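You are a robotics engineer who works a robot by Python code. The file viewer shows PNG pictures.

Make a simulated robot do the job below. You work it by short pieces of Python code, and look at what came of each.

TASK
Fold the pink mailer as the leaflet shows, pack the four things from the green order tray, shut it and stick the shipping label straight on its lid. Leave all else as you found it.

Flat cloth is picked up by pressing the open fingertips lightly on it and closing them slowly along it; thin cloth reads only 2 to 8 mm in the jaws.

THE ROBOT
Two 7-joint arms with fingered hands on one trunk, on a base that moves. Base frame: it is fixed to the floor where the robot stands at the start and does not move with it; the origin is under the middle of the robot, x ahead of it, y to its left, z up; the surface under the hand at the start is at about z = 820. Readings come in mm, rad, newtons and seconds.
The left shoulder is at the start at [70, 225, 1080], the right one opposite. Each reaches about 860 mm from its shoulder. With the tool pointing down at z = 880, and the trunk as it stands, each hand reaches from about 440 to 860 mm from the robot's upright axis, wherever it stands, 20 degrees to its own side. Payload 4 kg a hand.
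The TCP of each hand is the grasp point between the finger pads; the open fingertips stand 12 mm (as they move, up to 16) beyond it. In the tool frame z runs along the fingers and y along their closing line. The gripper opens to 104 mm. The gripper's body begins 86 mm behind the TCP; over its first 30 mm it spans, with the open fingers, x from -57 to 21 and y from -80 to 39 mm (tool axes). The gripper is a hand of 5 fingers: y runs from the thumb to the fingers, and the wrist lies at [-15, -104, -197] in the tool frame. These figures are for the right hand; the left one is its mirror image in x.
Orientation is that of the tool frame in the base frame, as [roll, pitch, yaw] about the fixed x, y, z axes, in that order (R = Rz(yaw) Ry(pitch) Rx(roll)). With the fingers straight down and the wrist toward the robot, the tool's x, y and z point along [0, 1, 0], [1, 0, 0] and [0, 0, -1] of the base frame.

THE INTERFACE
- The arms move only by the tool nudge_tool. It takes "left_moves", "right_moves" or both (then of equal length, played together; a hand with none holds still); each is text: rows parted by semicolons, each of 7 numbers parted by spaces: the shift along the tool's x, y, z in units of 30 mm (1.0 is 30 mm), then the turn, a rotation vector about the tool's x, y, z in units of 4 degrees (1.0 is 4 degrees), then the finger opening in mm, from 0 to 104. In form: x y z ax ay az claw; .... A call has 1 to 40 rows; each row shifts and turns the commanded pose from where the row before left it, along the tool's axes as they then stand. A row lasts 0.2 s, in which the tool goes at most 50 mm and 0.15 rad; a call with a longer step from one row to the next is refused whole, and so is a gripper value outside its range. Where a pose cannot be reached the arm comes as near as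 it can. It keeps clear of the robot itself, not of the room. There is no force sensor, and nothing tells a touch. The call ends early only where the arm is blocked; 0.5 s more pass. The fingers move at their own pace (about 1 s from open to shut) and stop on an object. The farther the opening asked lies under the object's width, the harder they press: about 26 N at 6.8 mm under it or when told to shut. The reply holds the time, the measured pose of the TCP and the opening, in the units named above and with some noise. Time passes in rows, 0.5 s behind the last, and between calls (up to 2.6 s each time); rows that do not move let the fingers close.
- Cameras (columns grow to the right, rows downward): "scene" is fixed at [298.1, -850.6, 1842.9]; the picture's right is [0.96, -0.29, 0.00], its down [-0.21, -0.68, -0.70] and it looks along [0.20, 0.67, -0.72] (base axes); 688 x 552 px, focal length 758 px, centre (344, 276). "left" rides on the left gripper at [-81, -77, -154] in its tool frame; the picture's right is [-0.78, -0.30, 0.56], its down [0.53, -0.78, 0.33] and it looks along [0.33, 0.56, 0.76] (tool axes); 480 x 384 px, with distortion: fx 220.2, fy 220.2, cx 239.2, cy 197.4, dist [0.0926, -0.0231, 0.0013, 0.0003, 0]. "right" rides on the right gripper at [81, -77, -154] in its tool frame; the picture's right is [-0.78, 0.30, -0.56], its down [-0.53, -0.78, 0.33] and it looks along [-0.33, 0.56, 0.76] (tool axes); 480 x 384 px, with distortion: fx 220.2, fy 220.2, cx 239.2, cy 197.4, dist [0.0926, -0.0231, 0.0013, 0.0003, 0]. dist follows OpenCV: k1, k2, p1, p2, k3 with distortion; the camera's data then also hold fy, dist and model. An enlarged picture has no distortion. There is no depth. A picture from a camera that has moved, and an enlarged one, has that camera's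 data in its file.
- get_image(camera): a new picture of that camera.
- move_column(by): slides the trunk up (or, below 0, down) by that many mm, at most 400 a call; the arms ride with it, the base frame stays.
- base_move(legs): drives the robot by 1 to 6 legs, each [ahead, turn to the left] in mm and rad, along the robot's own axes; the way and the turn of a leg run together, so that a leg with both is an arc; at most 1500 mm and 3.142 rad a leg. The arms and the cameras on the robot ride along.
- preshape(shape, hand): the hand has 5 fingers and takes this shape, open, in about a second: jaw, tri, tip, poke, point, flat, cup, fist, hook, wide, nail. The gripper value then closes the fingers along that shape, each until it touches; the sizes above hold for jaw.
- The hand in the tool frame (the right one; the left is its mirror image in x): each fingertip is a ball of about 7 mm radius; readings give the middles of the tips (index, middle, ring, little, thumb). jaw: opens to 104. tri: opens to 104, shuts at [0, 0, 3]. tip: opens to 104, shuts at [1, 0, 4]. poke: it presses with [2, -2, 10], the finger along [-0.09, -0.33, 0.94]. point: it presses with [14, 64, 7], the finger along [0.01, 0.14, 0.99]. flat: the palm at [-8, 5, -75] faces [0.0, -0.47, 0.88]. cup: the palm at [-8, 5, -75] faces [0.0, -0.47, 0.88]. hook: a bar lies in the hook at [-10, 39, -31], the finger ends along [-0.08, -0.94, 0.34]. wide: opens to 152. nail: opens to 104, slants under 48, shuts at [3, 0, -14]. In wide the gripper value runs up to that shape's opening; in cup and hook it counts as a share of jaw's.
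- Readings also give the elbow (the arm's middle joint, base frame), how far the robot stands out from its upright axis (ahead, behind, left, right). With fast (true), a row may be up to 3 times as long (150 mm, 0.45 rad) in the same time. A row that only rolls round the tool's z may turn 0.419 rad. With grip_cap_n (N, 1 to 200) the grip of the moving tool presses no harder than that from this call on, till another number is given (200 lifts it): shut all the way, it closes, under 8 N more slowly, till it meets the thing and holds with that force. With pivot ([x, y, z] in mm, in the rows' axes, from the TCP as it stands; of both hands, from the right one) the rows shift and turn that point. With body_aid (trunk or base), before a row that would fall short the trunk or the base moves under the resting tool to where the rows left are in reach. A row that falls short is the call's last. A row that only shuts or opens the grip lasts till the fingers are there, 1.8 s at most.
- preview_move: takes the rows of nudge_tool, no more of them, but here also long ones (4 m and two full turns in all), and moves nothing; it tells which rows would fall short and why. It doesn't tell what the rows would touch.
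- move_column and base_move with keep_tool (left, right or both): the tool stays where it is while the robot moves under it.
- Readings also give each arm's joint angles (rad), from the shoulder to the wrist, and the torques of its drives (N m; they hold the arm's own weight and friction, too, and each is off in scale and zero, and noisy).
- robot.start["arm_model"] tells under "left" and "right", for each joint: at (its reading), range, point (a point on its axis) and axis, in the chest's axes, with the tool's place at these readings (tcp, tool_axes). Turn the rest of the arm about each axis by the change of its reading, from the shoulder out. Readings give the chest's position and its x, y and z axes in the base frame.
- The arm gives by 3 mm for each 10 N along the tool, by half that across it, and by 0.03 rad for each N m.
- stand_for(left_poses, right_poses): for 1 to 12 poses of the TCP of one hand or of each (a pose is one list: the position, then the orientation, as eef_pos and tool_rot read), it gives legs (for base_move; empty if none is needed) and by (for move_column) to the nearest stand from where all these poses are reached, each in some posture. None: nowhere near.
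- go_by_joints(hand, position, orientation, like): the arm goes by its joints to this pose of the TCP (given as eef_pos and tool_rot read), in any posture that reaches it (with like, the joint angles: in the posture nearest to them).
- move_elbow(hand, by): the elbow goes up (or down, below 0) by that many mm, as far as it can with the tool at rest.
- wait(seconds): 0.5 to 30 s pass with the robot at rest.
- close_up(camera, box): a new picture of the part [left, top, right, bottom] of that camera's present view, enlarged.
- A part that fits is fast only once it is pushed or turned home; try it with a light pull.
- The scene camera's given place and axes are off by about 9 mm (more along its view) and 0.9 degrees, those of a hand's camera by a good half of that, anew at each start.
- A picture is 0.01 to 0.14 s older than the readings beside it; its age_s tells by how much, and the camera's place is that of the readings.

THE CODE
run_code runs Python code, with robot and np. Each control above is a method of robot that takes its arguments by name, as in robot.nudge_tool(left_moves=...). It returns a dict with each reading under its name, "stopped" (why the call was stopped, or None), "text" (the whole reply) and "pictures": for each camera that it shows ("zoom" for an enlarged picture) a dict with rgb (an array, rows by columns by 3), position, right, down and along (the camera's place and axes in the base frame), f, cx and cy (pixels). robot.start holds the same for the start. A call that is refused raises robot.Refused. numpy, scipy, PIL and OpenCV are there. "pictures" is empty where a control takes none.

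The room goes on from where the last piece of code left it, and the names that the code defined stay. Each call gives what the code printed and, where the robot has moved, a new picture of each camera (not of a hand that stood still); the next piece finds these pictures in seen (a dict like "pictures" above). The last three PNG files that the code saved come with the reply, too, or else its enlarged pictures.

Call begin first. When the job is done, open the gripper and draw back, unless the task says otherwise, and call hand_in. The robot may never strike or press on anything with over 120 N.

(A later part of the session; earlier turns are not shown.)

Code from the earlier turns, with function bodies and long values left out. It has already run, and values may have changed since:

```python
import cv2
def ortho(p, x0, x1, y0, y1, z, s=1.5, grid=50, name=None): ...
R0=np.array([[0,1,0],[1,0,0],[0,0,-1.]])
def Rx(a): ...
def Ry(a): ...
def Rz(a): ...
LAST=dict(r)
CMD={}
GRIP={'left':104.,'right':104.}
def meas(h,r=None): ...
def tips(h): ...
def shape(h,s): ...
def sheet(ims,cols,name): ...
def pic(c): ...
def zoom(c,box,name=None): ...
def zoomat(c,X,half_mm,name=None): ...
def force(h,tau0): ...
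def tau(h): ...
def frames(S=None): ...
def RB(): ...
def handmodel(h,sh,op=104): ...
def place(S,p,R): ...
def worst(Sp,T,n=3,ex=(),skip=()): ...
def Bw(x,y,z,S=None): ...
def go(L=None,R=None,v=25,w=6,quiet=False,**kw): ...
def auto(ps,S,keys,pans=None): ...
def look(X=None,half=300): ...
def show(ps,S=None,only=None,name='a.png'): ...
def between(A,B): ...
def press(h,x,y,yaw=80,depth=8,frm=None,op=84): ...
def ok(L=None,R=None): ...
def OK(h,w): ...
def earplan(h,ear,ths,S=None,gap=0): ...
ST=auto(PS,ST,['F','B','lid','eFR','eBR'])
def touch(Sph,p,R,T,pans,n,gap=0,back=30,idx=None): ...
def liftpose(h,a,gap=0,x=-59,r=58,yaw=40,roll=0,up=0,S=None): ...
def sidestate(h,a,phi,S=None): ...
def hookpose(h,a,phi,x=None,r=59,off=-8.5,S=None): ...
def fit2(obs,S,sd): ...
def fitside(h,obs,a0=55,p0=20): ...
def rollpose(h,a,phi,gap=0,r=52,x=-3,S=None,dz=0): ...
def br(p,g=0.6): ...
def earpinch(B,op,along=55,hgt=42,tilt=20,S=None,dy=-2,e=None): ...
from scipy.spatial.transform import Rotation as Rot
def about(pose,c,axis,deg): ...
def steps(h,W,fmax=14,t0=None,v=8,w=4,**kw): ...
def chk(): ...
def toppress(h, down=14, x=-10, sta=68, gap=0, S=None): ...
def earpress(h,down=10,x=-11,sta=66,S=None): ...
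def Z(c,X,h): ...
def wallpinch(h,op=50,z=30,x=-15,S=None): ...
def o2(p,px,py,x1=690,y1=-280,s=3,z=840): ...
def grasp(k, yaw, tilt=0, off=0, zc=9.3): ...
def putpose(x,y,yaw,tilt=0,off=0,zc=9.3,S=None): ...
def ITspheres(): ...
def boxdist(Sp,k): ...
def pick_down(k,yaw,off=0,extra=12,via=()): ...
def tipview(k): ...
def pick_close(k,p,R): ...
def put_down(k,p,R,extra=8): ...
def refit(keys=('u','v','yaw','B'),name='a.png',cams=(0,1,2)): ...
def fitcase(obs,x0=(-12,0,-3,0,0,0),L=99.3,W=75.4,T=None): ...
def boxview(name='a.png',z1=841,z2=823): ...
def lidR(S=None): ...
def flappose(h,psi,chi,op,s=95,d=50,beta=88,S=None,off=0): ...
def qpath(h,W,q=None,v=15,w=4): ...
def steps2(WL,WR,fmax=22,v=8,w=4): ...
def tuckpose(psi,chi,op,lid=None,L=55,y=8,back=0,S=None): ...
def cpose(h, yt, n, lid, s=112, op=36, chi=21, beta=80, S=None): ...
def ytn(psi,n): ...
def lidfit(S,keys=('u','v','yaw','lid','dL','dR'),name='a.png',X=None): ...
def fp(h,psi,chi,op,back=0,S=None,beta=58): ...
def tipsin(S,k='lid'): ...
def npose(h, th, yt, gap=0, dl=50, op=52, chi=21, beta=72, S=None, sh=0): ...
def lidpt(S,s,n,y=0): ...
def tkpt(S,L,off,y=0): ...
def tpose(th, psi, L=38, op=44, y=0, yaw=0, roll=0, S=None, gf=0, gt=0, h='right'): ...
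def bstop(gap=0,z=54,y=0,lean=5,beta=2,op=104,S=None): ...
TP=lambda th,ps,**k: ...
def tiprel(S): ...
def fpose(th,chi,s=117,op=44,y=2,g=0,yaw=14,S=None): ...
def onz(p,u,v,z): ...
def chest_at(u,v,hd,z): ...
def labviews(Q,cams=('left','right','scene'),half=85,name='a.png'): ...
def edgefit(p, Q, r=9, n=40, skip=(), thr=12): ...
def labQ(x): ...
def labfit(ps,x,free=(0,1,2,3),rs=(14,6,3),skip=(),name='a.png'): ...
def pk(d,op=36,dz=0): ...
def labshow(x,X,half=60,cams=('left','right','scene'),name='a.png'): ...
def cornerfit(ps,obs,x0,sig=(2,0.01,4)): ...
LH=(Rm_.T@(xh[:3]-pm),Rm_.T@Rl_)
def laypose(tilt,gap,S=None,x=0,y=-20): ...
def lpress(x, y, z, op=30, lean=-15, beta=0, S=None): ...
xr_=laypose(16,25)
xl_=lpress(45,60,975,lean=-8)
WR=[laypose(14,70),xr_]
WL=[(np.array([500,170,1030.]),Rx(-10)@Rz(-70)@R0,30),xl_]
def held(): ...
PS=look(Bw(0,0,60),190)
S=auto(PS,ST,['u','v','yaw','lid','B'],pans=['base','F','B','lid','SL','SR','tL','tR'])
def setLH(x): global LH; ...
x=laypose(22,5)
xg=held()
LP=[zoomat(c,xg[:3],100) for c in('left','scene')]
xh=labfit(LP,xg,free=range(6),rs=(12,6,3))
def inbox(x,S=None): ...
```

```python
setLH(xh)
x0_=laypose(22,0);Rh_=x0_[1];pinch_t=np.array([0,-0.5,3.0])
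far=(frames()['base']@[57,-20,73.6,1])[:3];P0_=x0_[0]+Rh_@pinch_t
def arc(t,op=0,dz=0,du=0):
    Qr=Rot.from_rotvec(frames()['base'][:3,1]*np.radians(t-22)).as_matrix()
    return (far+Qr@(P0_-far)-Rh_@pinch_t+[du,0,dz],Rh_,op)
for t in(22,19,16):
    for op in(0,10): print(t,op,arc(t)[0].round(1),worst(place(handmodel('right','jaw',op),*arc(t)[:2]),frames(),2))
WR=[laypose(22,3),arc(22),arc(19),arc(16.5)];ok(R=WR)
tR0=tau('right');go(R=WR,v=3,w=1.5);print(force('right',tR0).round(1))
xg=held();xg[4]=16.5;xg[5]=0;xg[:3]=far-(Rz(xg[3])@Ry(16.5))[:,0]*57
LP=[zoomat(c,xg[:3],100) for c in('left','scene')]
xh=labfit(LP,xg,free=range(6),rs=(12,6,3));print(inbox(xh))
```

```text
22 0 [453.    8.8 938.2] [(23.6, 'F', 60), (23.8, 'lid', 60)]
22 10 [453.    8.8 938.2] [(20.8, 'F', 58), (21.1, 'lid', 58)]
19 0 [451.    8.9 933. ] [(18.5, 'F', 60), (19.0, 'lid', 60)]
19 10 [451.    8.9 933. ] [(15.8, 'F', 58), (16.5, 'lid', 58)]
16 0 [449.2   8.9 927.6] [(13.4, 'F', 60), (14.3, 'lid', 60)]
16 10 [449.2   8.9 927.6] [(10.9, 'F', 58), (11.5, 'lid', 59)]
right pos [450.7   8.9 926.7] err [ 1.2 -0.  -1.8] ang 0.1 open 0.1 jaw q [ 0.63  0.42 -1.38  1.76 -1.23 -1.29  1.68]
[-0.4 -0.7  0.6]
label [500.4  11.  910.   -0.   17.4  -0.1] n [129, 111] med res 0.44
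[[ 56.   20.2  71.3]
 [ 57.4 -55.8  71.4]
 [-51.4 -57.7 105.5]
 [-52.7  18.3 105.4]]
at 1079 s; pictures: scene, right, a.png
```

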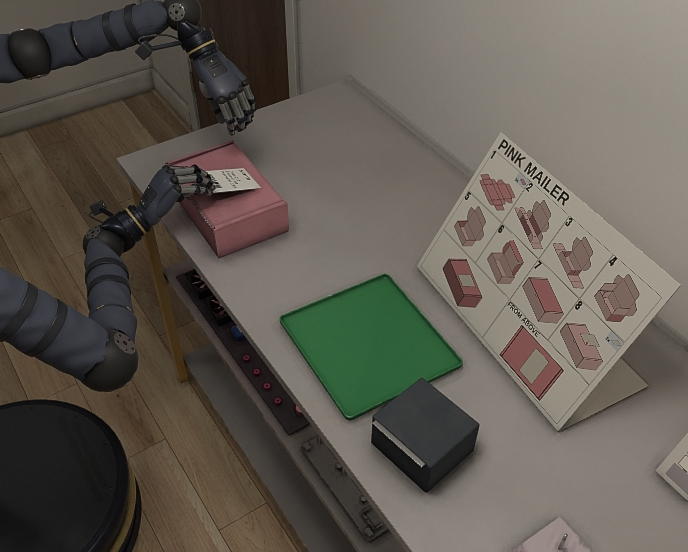

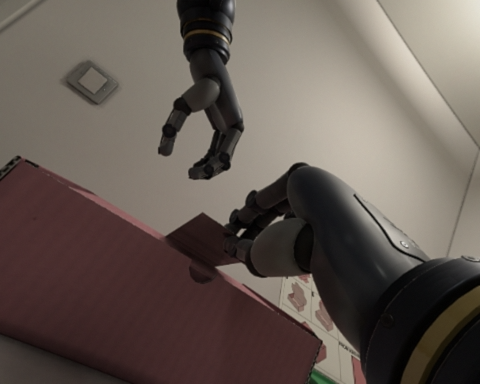

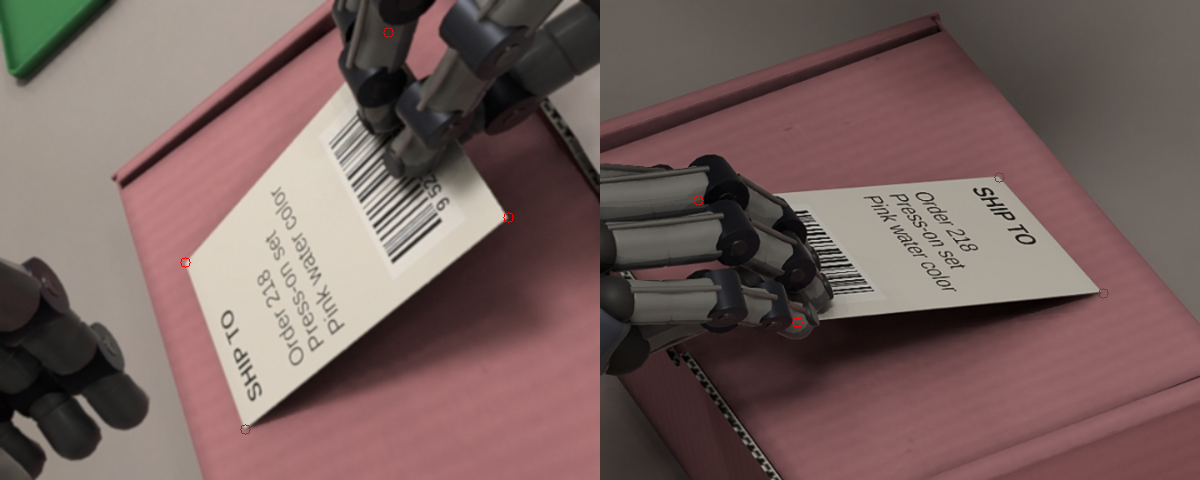

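```python
x=arc(14);x=(x[0]+[0,0.3,0],Rz(-0.6)@x[1],0)
go(R=[x],v=3,w=1.5)
def topviews(name='a.png',z=894.0,cams=('left','scene'),s=3.4):
    ims=[];ps=[]
    for c in cams:
        p=zoomat(c,Bw(0,-5,72),150);ps.append(p)
        ims.append(ortho(br(p,.7),405,595,-105,160,z,s=s,grid=0))
    sheet(ims,len(ims),name);return ps,ims
ps,ims=topviews()
xg=xh.copy();xg[4]=15;xg[2]-=2;LP=[zoomat(c,xg[:3],100) for c in('left','scene')]
xh=labfit(LP,xg,free=range(6),rs=(12,6,3),name=None);print(inbox(xh))
```

```text
right pos [448.6  10.1 923.2] err [ 0.4  0.8 -0.8] ang 0.2 open 0.1 jaw q [ 0.62  0.41 -1.38  1.75 -1.24 -1.3   1.69]
label [499.3  11.5 907.8  -0.5  15.1  -0.1] n [130, 111] med res 0.27
[[ 55.9  20.1  71.3]
 [ 56.6 -55.9  71.5]
 [-53.5 -56.7 101.2]
 [-54.2  19.2 101. ]]
at 1079 s; pictures: scene, right, a.png
```

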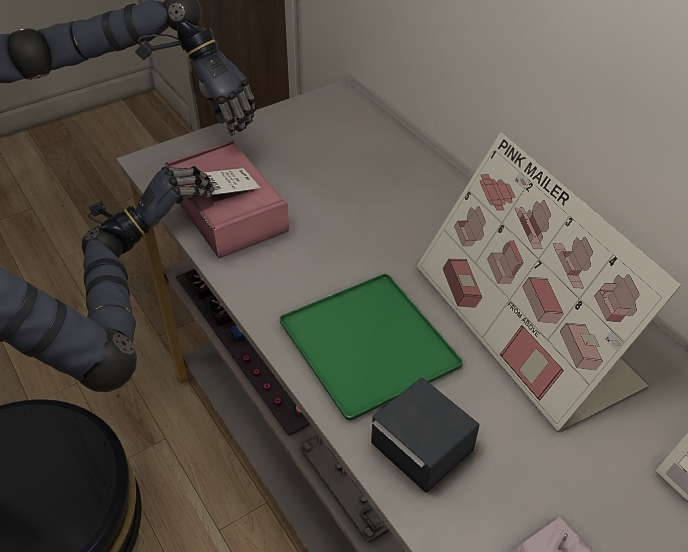

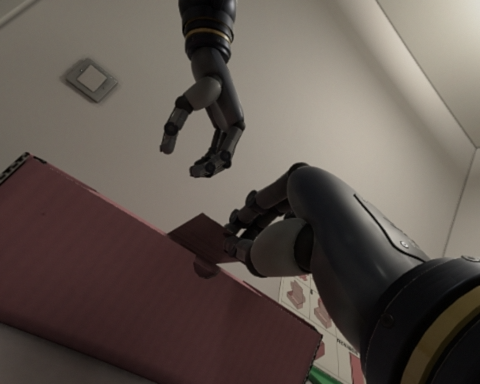

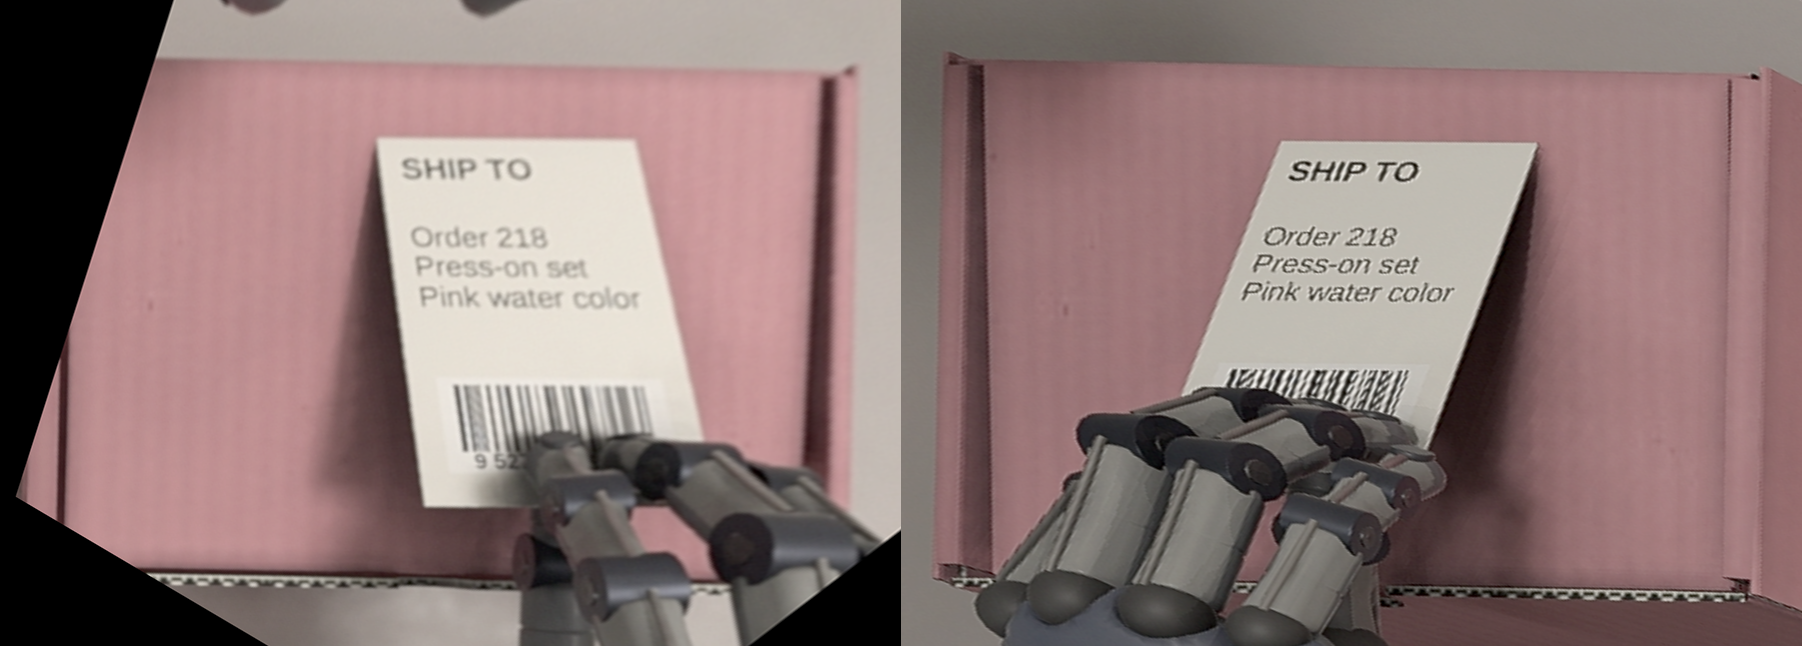

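```python
xp=lpress(42,-18,898.5,op=26,lean=-15,beta=-4)
A=place(handmodel('left','jaw',26),*xp[:2]);print(A[:5,:3].round(1))
xp=lpress(42,-18,898.5,op=26,lean=-15,beta=4)
A=place(handmodel('left','jaw',26),*xp[:2]);print(A[:5,:3].round(1),between(A,place(handmodel('right','jaw',12),*CMD['right'])))
best=min(np.arange(-8,8.1,.5),key=lambda be:abs(np.diff(place(handmodel('left','jaw',26),*lpress(42,-18,898.5,op=26,beta=be)[:2])[[0,4],2])[0]));print(best)
xp=lpress(42,-18,898.5,op=26,beta=best)
up=lambda x,dz,d=(0,0):(x[0]+[d[0],d[1],dz],x[1],x[2])
WL=[up(xp,50,(5,10)),up(xp,9)];ok(L=WL);go(L=WL,v=10,w=3)
robot.wait(seconds=0.5);go(L=[up(xp,9)],quiet=True)
tL0=tau('left');print(tips('left').round(1),place(handmodel('left','jaw',26),*xp[:2])[[0,4],:3].round(1))
sheet([Z('scene',Bw(42,-18,78),50),Z('left',Bw(42,-18,78),55),Z('right',Bw(0,-18,90),70)],3,'a.png')
```

```text
[[539.5  -9.2 902.6]
 [555.9  -7.8 907. ]
 [571.3  -7.7 915.2]
 [582.2  -6.7 932.4]
 [540.7  31.3 908.4]]
[[538.8  -9.4 905.4]
 [555.1  -7.9 909.8]
 [570.5  -7.3 918.1]
 [581.3  -4.4 935.2]
 [541.4  31.5 905.6]] 47.8
4.5
left pos [537.7   9.9 918. ] err [-4.4 -1.3 -0.4] ang 0.1 open 25.9 jaw q [ 1.17  0.21 -1.02  1.08  1.38 -1.09 -0.95]
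[[534.1 -10.8 913.9]
 [550.4  -9.  918.4]
 [565.6  -7.  926.9]
 [576.1  -8.4 942.2]
 [536.6  31.4 913.7]] [[538.7  -9.4 905.5]
 [541.4  31.5 905.5]]
at 1083 s; pictures: scene, left, a.png
```

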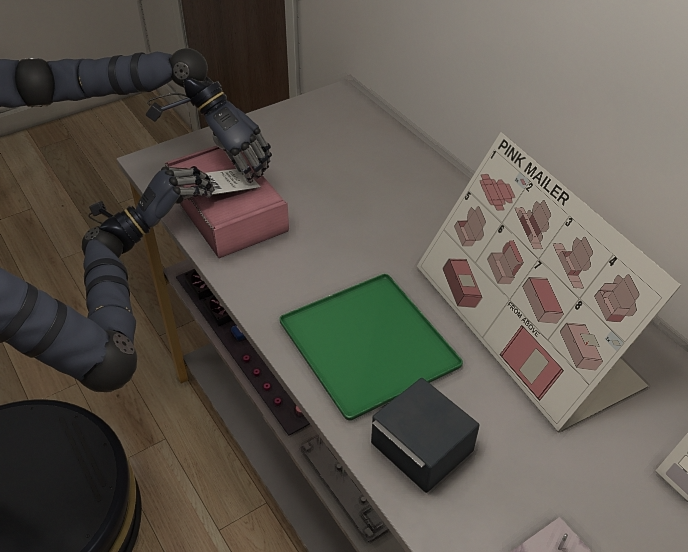

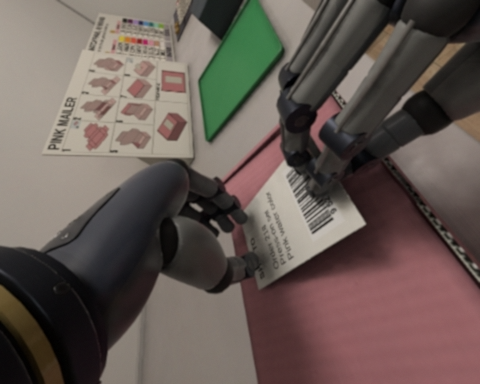

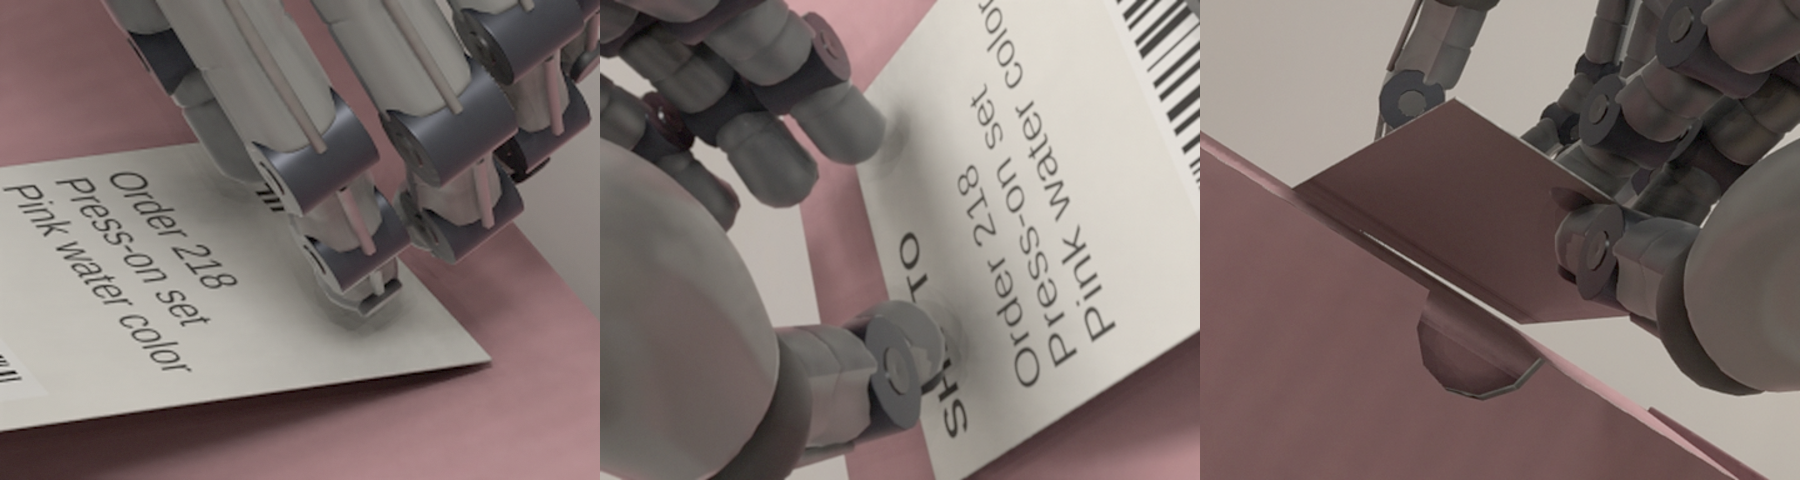

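```python
go(L=[up(xp,7,(3.5,1))],v=3,quiet=True);print(tips('left')[[0,4]].round(1).tolist());tL0=tau('left')
for dz in(4,2,0.5,-1,-2.5,-4):
    go(L=[up(xp,dz,(3,1))],v=3,quiet=True);f=force('left',tL0);print(dz,(meas('left')[0]-CMD['left'][0]).round(1),tips('left')[[0,4]].round(1).tolist(),f.round(1))
    if f[2]>3.0 and dz<=0.5: break
dzL=dz
sheet([Z('scene',Bw(42,-18,78),50),Z('left',Bw(42,-18,78),55),Z('right',Bw(0,-18,90),70)],3,'a.png')
```

```text
[[541.1, -10.0, 912.1], [543.6, 32.2, 911.9]]
4 [-2.4 -2.1  0.3] [[539.1, -10.8, 909.4], [541.7, 31.4, 909.2]] [-0.5 -0.3  1.1]
2 [-1.  -2.   1.3] [[540.7, -10.7, 908.4], [543.2, 31.5, 908.2]] [-1.3  0.9  4.5]
0.5 [-1.  -2.   2.6] [[540.6, -10.7, 908.2], [543.1, 31.5, 908.0]] [-1.4  0.9  4.8]
at 1085 s; pictures: scene, left, a.png
```

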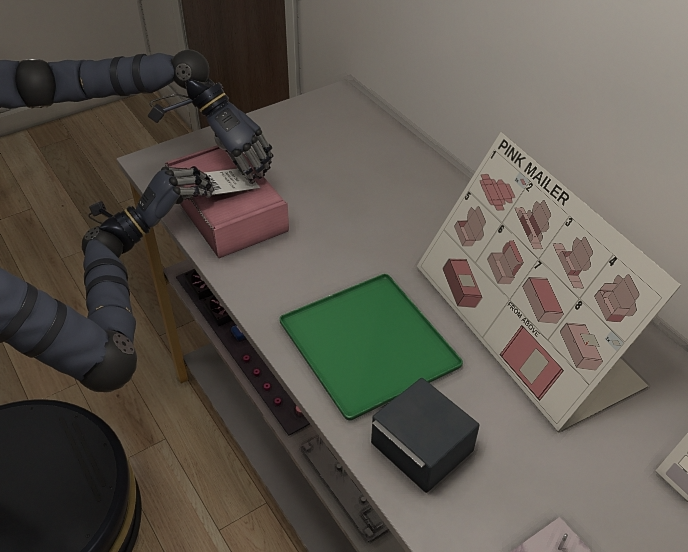

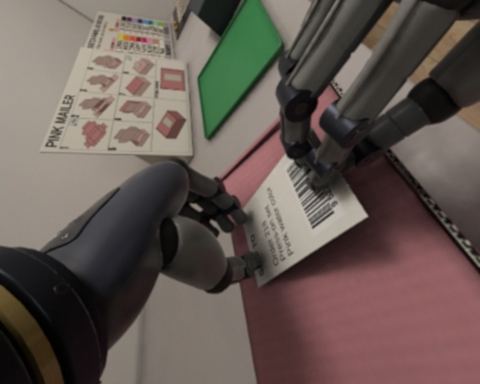

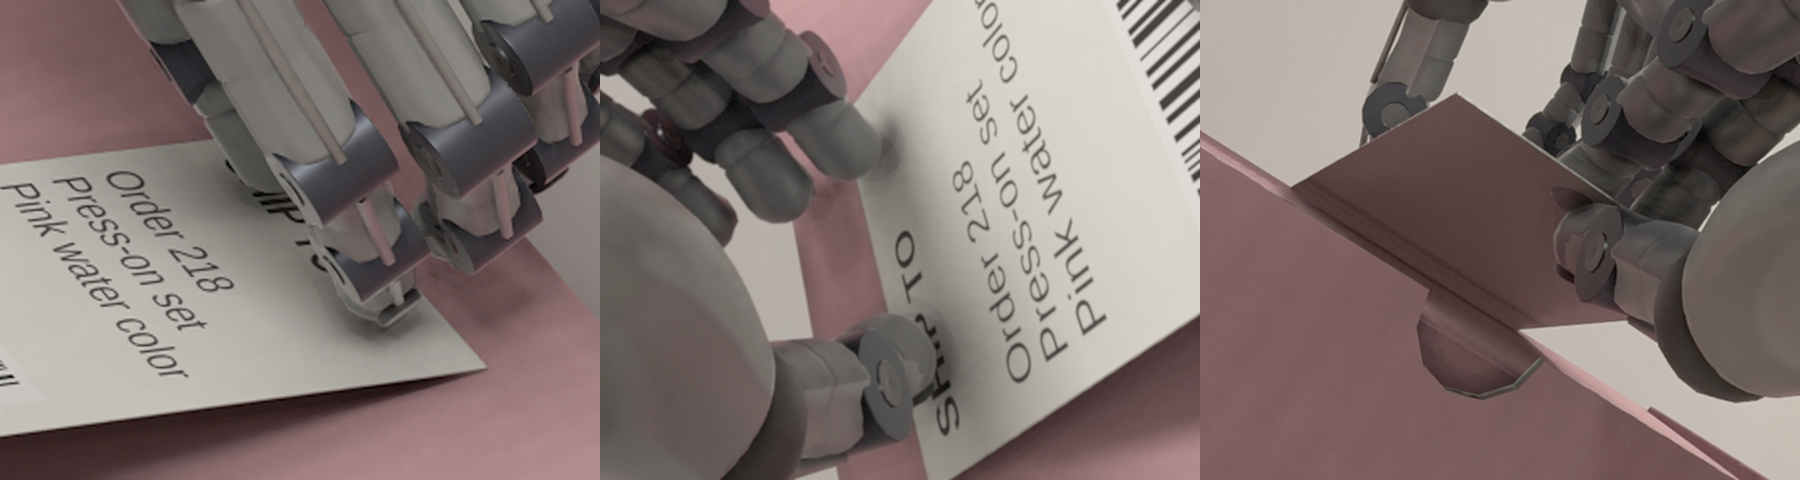

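```python
pr,Rr=CMD['right']
o1=(pr,Rr,10)
go([up(xp,-0.5,(3,1))]*3,[o1]*3,v=3,quiet=True);robot.wait(seconds=0.6)
print(force('left',tL0).round(1),tips('right')[[0,4]].round(1).tolist(),LAST['right_opening'])
sheet([Z('scene',Bw(0,-18,80),85),Z('left',Bw(0,-18,80),90),Z('right',Bw(0,-18,90),70)],3,'b.png')
WR=[(pr+[-9,0,0],Rr,10),(pr+[-18,0,0],Rr,10),(pr+[-30,0,3],Rr,10)];WL=[up(xp,-1,(3,1)),up(xp,-3,(3,1)),up(xp,-4.5,(3,1))]
ok(WL,WR);go(WL,WR,v=3,quiet=True);print(force('left',tL0).round(1),tips('left')[[0,4]].round(1).tolist())
sheet([Z('scene',Bw(0,-18,80),85),Z('left',Bw(0,-18,80),90),Z('right',Bw(0,-18,90),70)],3,'a.png')
```

```text
[-0.   0.6  5.9] [[455.3, 20.2, 932.2], [447.2, 10.2, 910.6]] 9.0
[-1.7  1.8 10.1] [[540.7, -10.3, 905.5], [543.4, 31.3, 905.2]]
at 1090 s; pictures: scene, right, left, b.png, a.png
```

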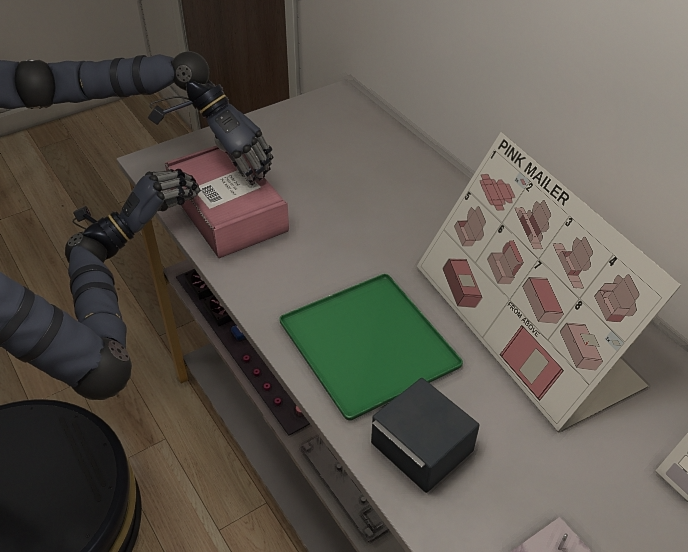

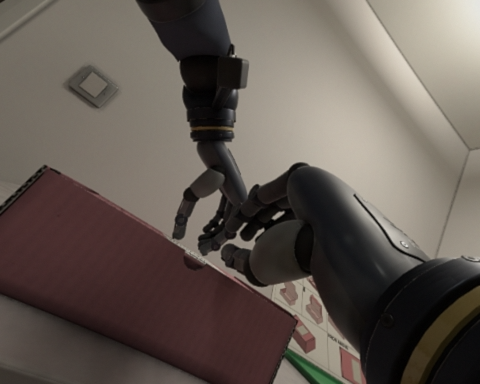

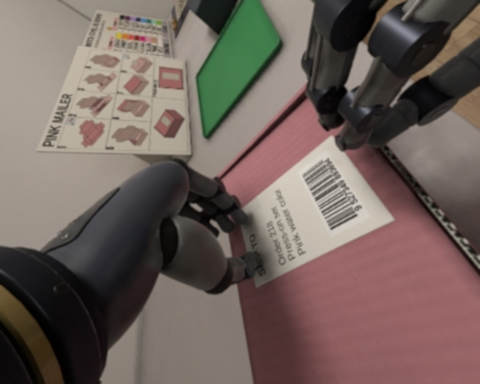

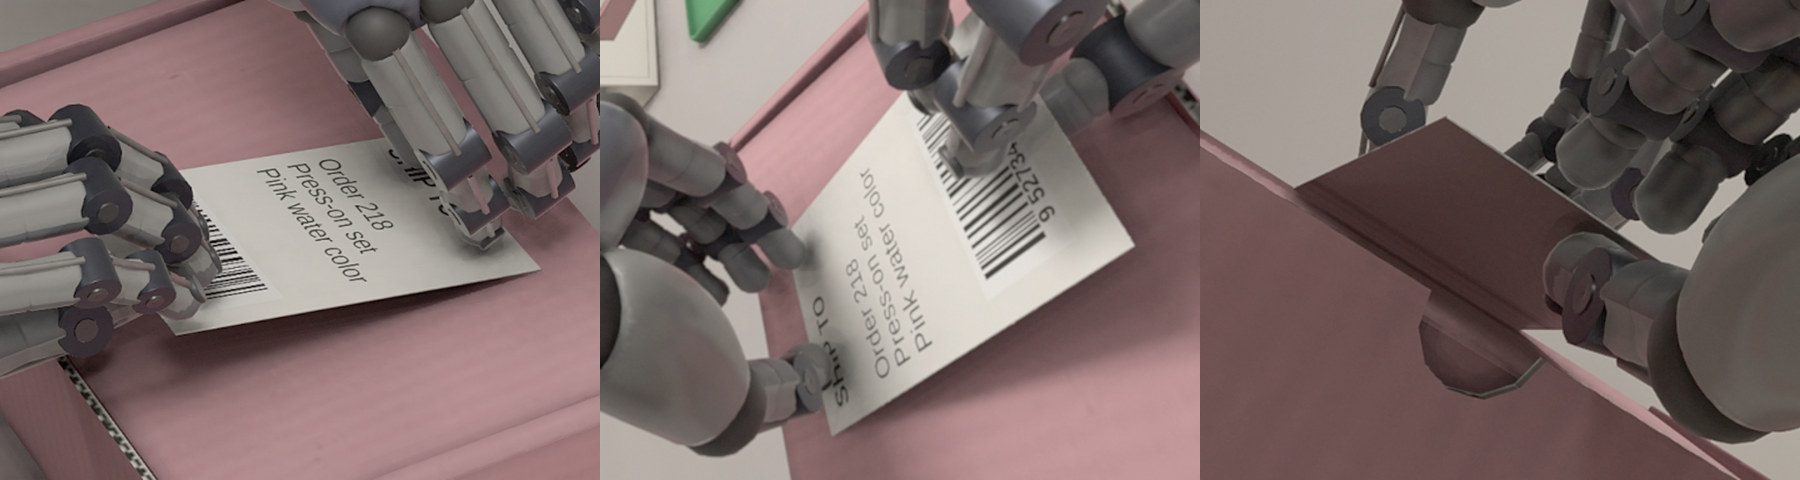

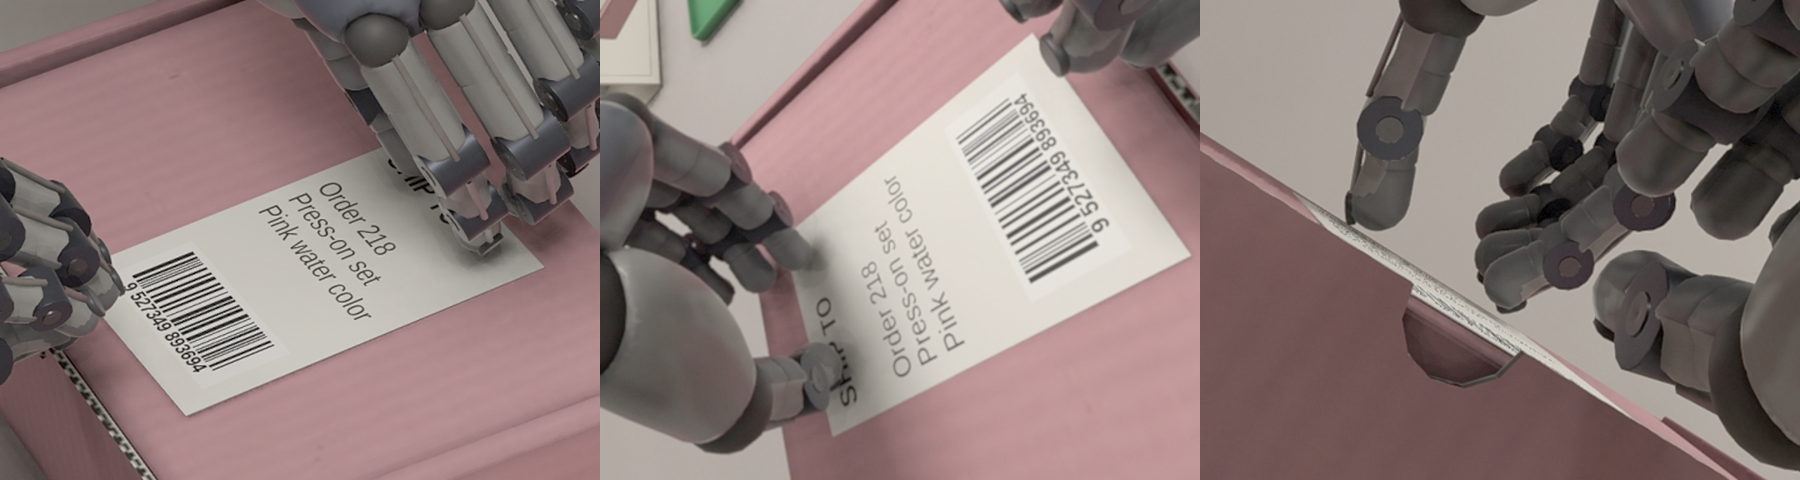

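```python
WR=[(pr+[-45,-5,25],Rr,10),(np.array([400,-110,990.]),Rz(20)@Ry(-45)@R0,26)]
ok(R=WR);go(R=WR,v=12,w=4)
ps,ims=topviews(cams=('right','scene'))
xg=np.r_[Bw(0,-18,72.5),-0.7,0,0];LP=[zoomat(c,xg[:3],100) for c in('left','right','scene')]
for p in LP: xh=labfit([p],xg,free=(0,1,3),rs=(14,6,3),name=None)
sheet([Z('scene',Bw(42,-18,74),35),Z('left',Bw(42,-18,74),40),Z('right',Bw(42,-18,74),40)],3,'b.png')
```

```text
right pos [ 398.8 -111.7  988.2] err [-1.2 -1.7 -1.8] ang 0.3 open 24.4 jaw q [ 0.81  1.1  -1.22  2.35 -0.3  -0.86  1.46]
label [497.   10.8 894.1   1.1   0.    0. ] n [142] med res 0.34
label [493.9  11.3 894.1   1.6   0.    0. ] n [129] med res 0.36
label [495.6   9.1 894.1   2.7   0.    0. ] n [92] med res 0.40
at 1094 s; pictures: scene, right, a.png, b.png
```

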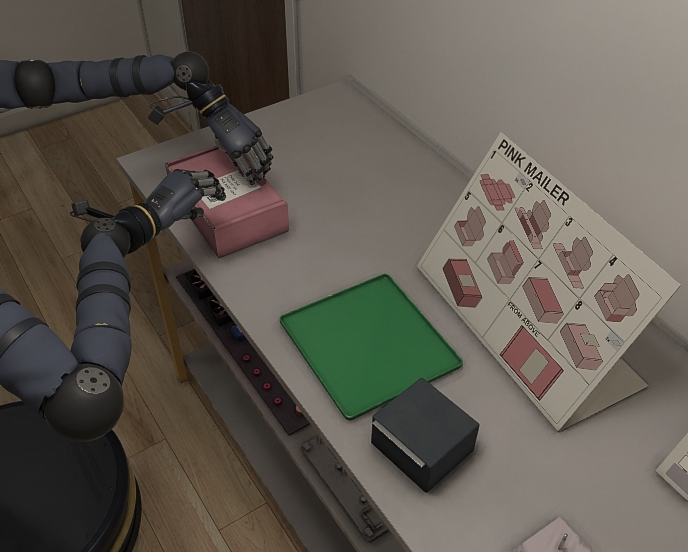

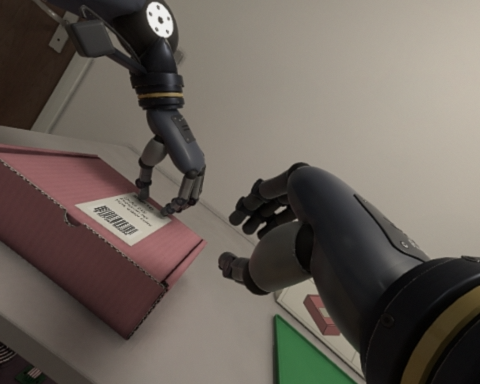

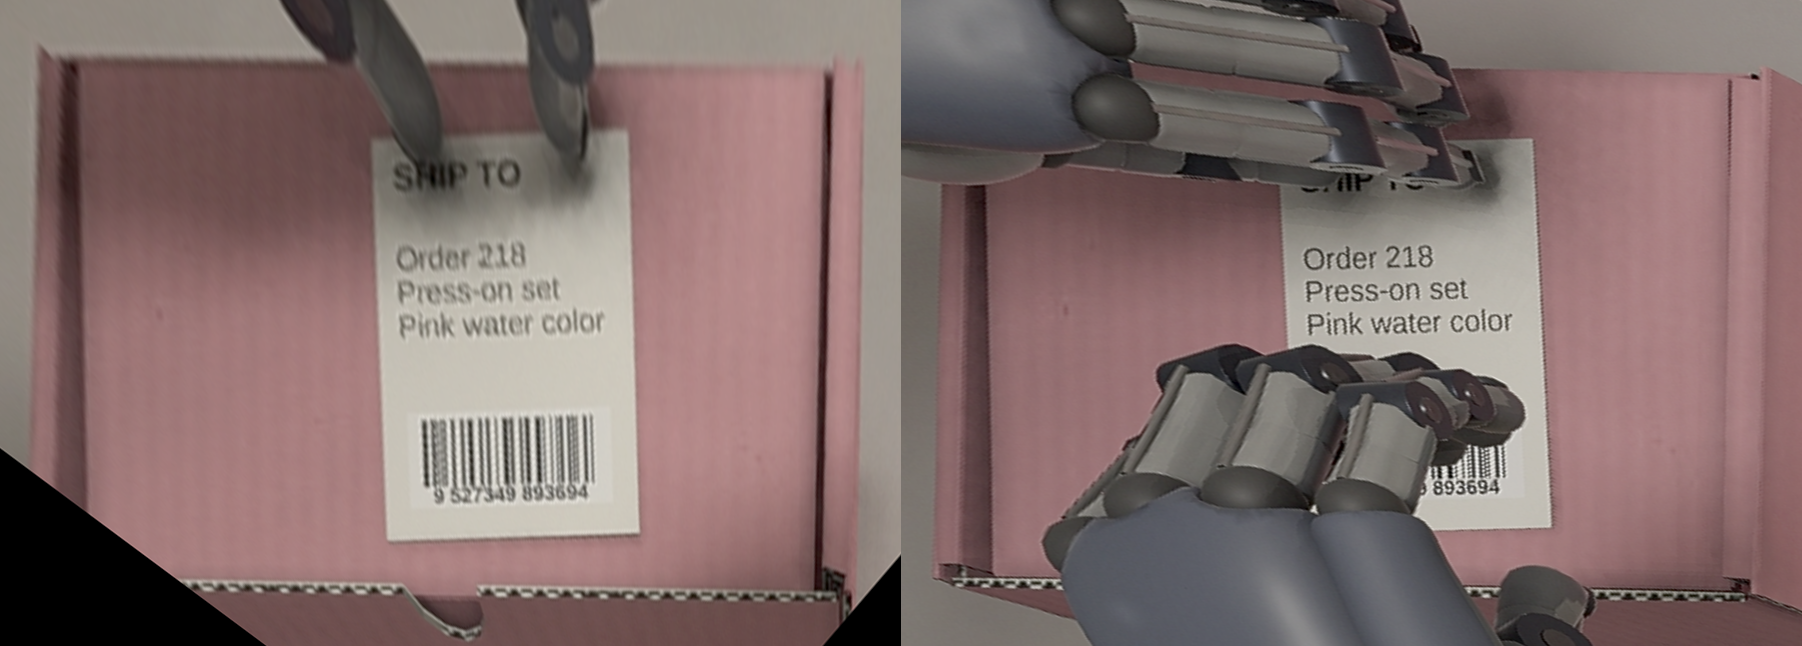

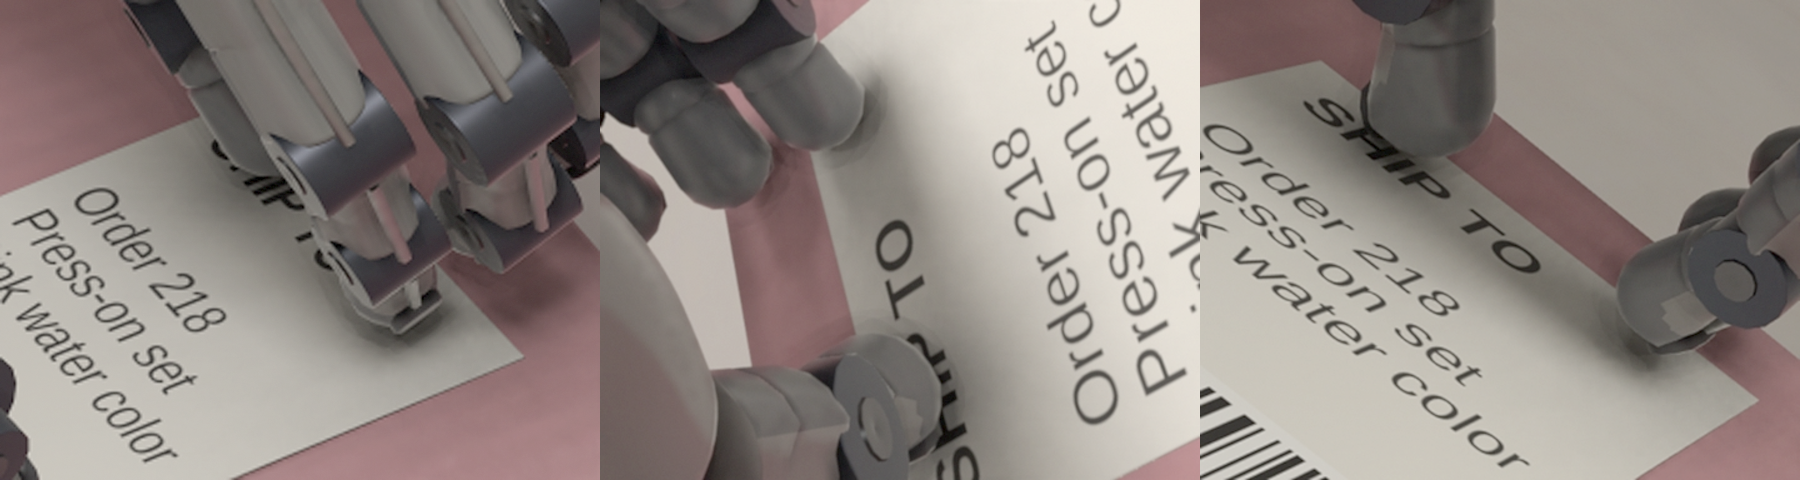

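```python
xv=lpress(55,60,965,lean=-8,op=26)
ok(L=[up(xp,30,(3,1)),xv]);go(L=[up(xp,30,(3,1)),xv],v=12,w=3,quiet=True)
shape('right','poke')
Rq=Rz(22)@Ry(-22)@R0;Hp=handmodel('right','poke',0)
def ppose(x,y,z,R=Rq):
    X=(frames()['base']@[x,y,0,1])[:3];X[2]=z+7;return (X-R@Hp[0,:3],R,GRIP['right'])
x=ppose(-46,-34,893+8);A=place(Hp,*x[:2]);print(worst(A,frames(),3),worst(A,frames(),2,ex=(0,)),between(A,place(handmodel('left','jaw',26),*xv[:2])))
WR=[ppose(-50,-40,940),x];ok(R=WR);go(R=WR,v=12,w=4);print(tips('right').round(1))
def lidedges(p,z=894.0,s=4):
    # angle of the label against the lid's long edges, both in one rectified view
    return labfit([p],XL,free=(0,1,3),rs=(8,4,2),name=None)
XL=np.array([497,10.8,894.1,1.3,0,0]);pl=zoomat('left',XL[:3],90);XL=lidedges(pl)
S=auto([pic('left')],ST,['u','v','yaw'],pans=['F','B','lid','tL','tR'])
sheet([br(pl)['rgb'],Z('right',Bw(-46,-30,75),45)],2,'a.png')
```

```text
right poke 0.0 [[1.4, 6.1, 5.2], [-9.3, -4.8, -42.6], [-24.9, -7.5, -52.1], [-38.5, -10.2, -54.4], [9.2, -0.1, -39.2]] []
[(6.1, 'lid', 0), (20.4, 'F', 63), (20.5, 'tuck', 0)] [(17.5, 'lid', 30), (20.4, 'F', 63)] 97.6
right pos [450.3  -6.2 907.7] err [-1.4 -0.3 -2.8] ang 0.3 open 0.0 poke q [ 1.07  0.65 -1.39  1.97  0.26 -1.04  1.16]
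[[450.3  -3.3 905.2]
 [433.9 -22.7 950. ]
 [435.  -39.5 955.4]
 [436.2 -53.  961.9]
 [432.1  -6.8 944.8]]
label [496.2  12.2 894.1   0.7   0.    0. ] n [153] med res 0.50
{'u': 496.8, 'v': 29.8, 'yaw': -1.3}
at 1102 s; pictures: scene, right, left, a.png
```

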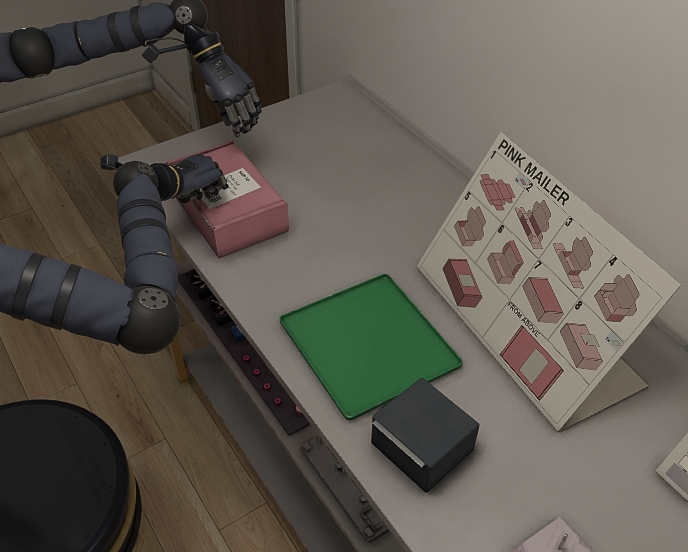

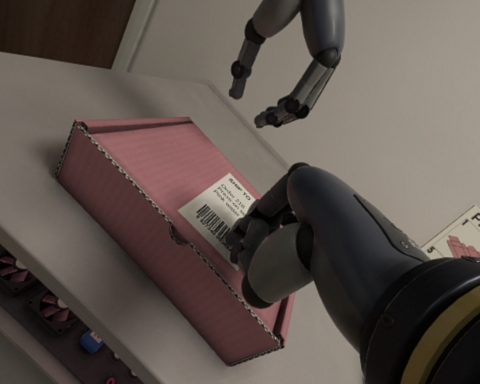

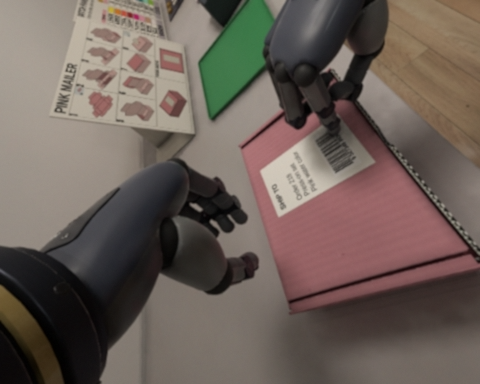

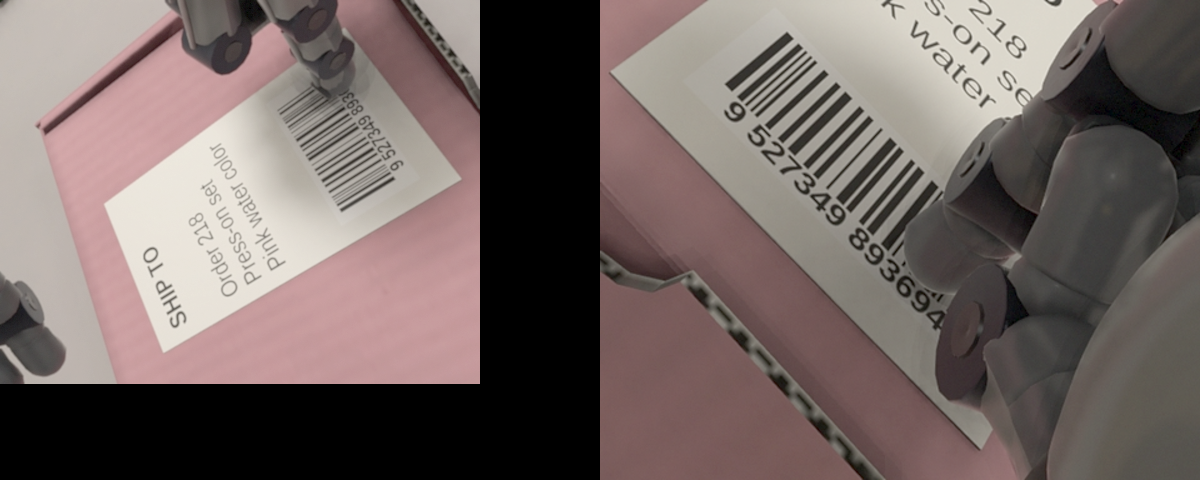

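```python
def skew():
    p=zoom('left',[215,85,435,261]);q=dict(PL0,rgb=p['rgb']) if 'PL0' in globals() else p
    return q
PL0=zoom('left',[215,85,435,261])
def labpix():
    q=skew();import io,contextlib
    with contextlib.redirect_stdout(io.StringIO()): x=labfit([q],XL,free=(0,1,3),rs=(9,4,2),name=None)
    # shift of the box corner, by template
    g0=PL0['rgb'][...,0].astype(np.float32);g=q['rgb'][...,0].astype(np.float32)
    (dx,dy),_=cv2.phaseCorrelate(g0[90:170,20:100],g[90:170,20:100])
    return x,(round(dx,1),round(dy,1)),q
x0l,_,_=labpix();print(x0l.round(2))
tR0=tau('right');base=ppose(-46,-34,893+8)
k=0
for k in range(1,10):
    go(R=[(base[0]+[0,1.3*k,-0.8*k],base[1],base[2])],v=3,quiet=True)
    x,d,q=labpix();print(k,tips('right')[0].round(1),force('right',tR0).round(1),(x-x0l)[[0,1,3]].round(2),d)
    if abs(x[3]-x0l[3])>0.35: break
sheet([br(q)['rgb'],Z('right',Bw(-46,-25,75),40)],2,'a.png')
```

```text
[496.2   12.15 894.1    0.75   0.     0.  ]
1 [448.6  -1.3 904.9] [-2.7 -2.2  1.5] [ 0.03 -0.    0.  ] (0.0, 0.0)
2 [449.9   0.6 903.8] [-2.9 -2.2  0.8] [0.01 0.04 0.01] (0.0, 0.1)
3 [450.2  -0.4 904.4] [-3.  -2.5  1.1] [0.05 0.04 0.  ] (0.0, 0.1)
4 [449.9   3.4 903.4] [-3.3 -2.7  2. ] [ 0.04  0.1  -0.01] (0.0, 0.2)
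5 [450.5   2.8 903.1] [-1.4 -2.   0.8] [ 0.05  0.09 -0.02] (-0.0, 0.2)
6 [450.8   4.6 901.2] [-2.8 -2.3  0.7] [ 0.03  0.05 -0.  ] (-0.0, 0.2)
7 [451.4   4.8 901.2] [-3.  -2.7  1.7] [ 0.05  0.07 -0.04] (0.1, 0.2)
8 [451.5   7.9 901.7] [-3.1 -2.4  1.9] [ 0.04  0.12 -0.04] (-0.0, 0.3)
9 [450.5   9.4 900.7] [-2.7 -2.5  1.6] [ 0.01  0.11 -0.07] (0.0, 0.2)
at 1107 s; pictures: scene, right, a.png
```

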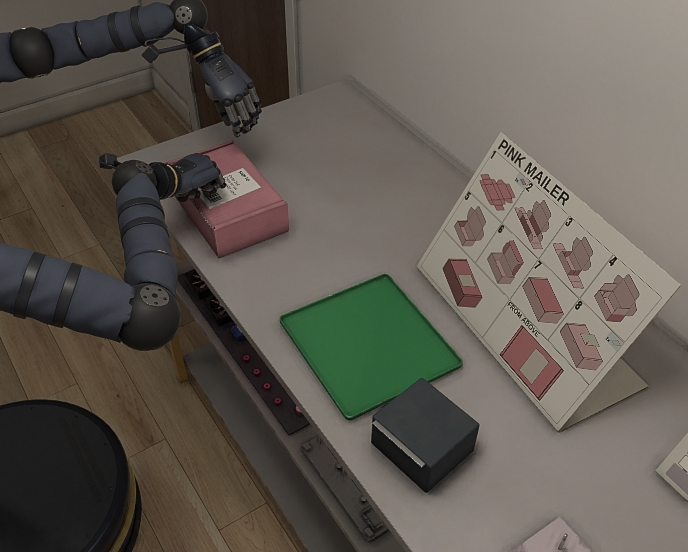

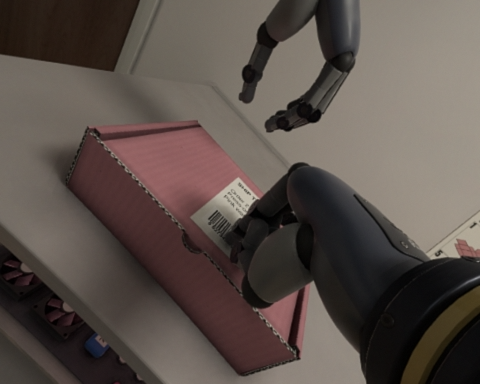

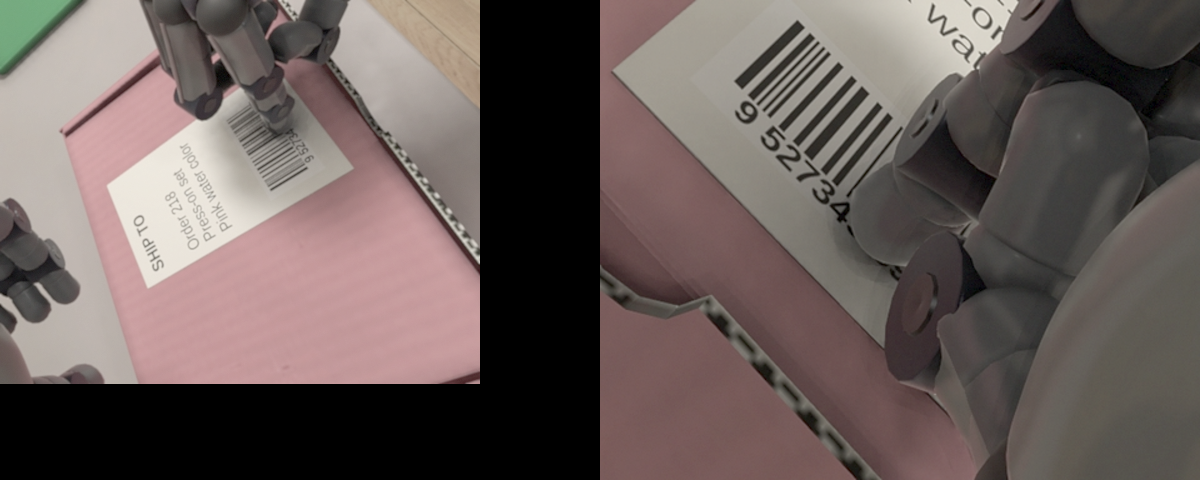

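```python
for k in range(10,17):
    go(R=[(base[0]+[0,1.3*k,-0.8*k],base[1],base[2])],v=3,quiet=True)
    x,d,q=labpix();f=force('right',tR0);print(k,tips('right')[0].round(1),f.round(1),(x-x0l)[[0,1,3]].round(2),d)
    if abs(x[3]-x0l[3])>0.4 or abs(d[0])+abs(d[1])>1.6 or f[2]>6: break
sheet([br(q)['rgb'],Z('right',Bw(-46,-20,75),40)],2,'a.png')
```

```text
10 [452.6   9.8 899.5] [-1.6 -1.7  1.3] [ 0.1   0.2  -0.09] (0.0, 0.5)
11 [452.   10.3 896.5] [-2.1 -3.7  4.7] [ 0.18  0.26 -0.13] (-0.0, 0.7)
12 [452.5  10.1 898.5] [-4.  -4.3  5.3] [ 0.43  0.37 -0.16] (-0.0, 0.7)
13 [453.5  11.2 899.1] [-3.2 -4.   5.1] [ 0.5   0.42 -0.07] (-0.1, 0.9)
14 [452.3  12.4 899. ] [-2.1 -4.8  6.4] [ 0.35  0.42 -0.18] (-0.1, 0.9)
at 1109 s; pictures: scene, right, a.png
```

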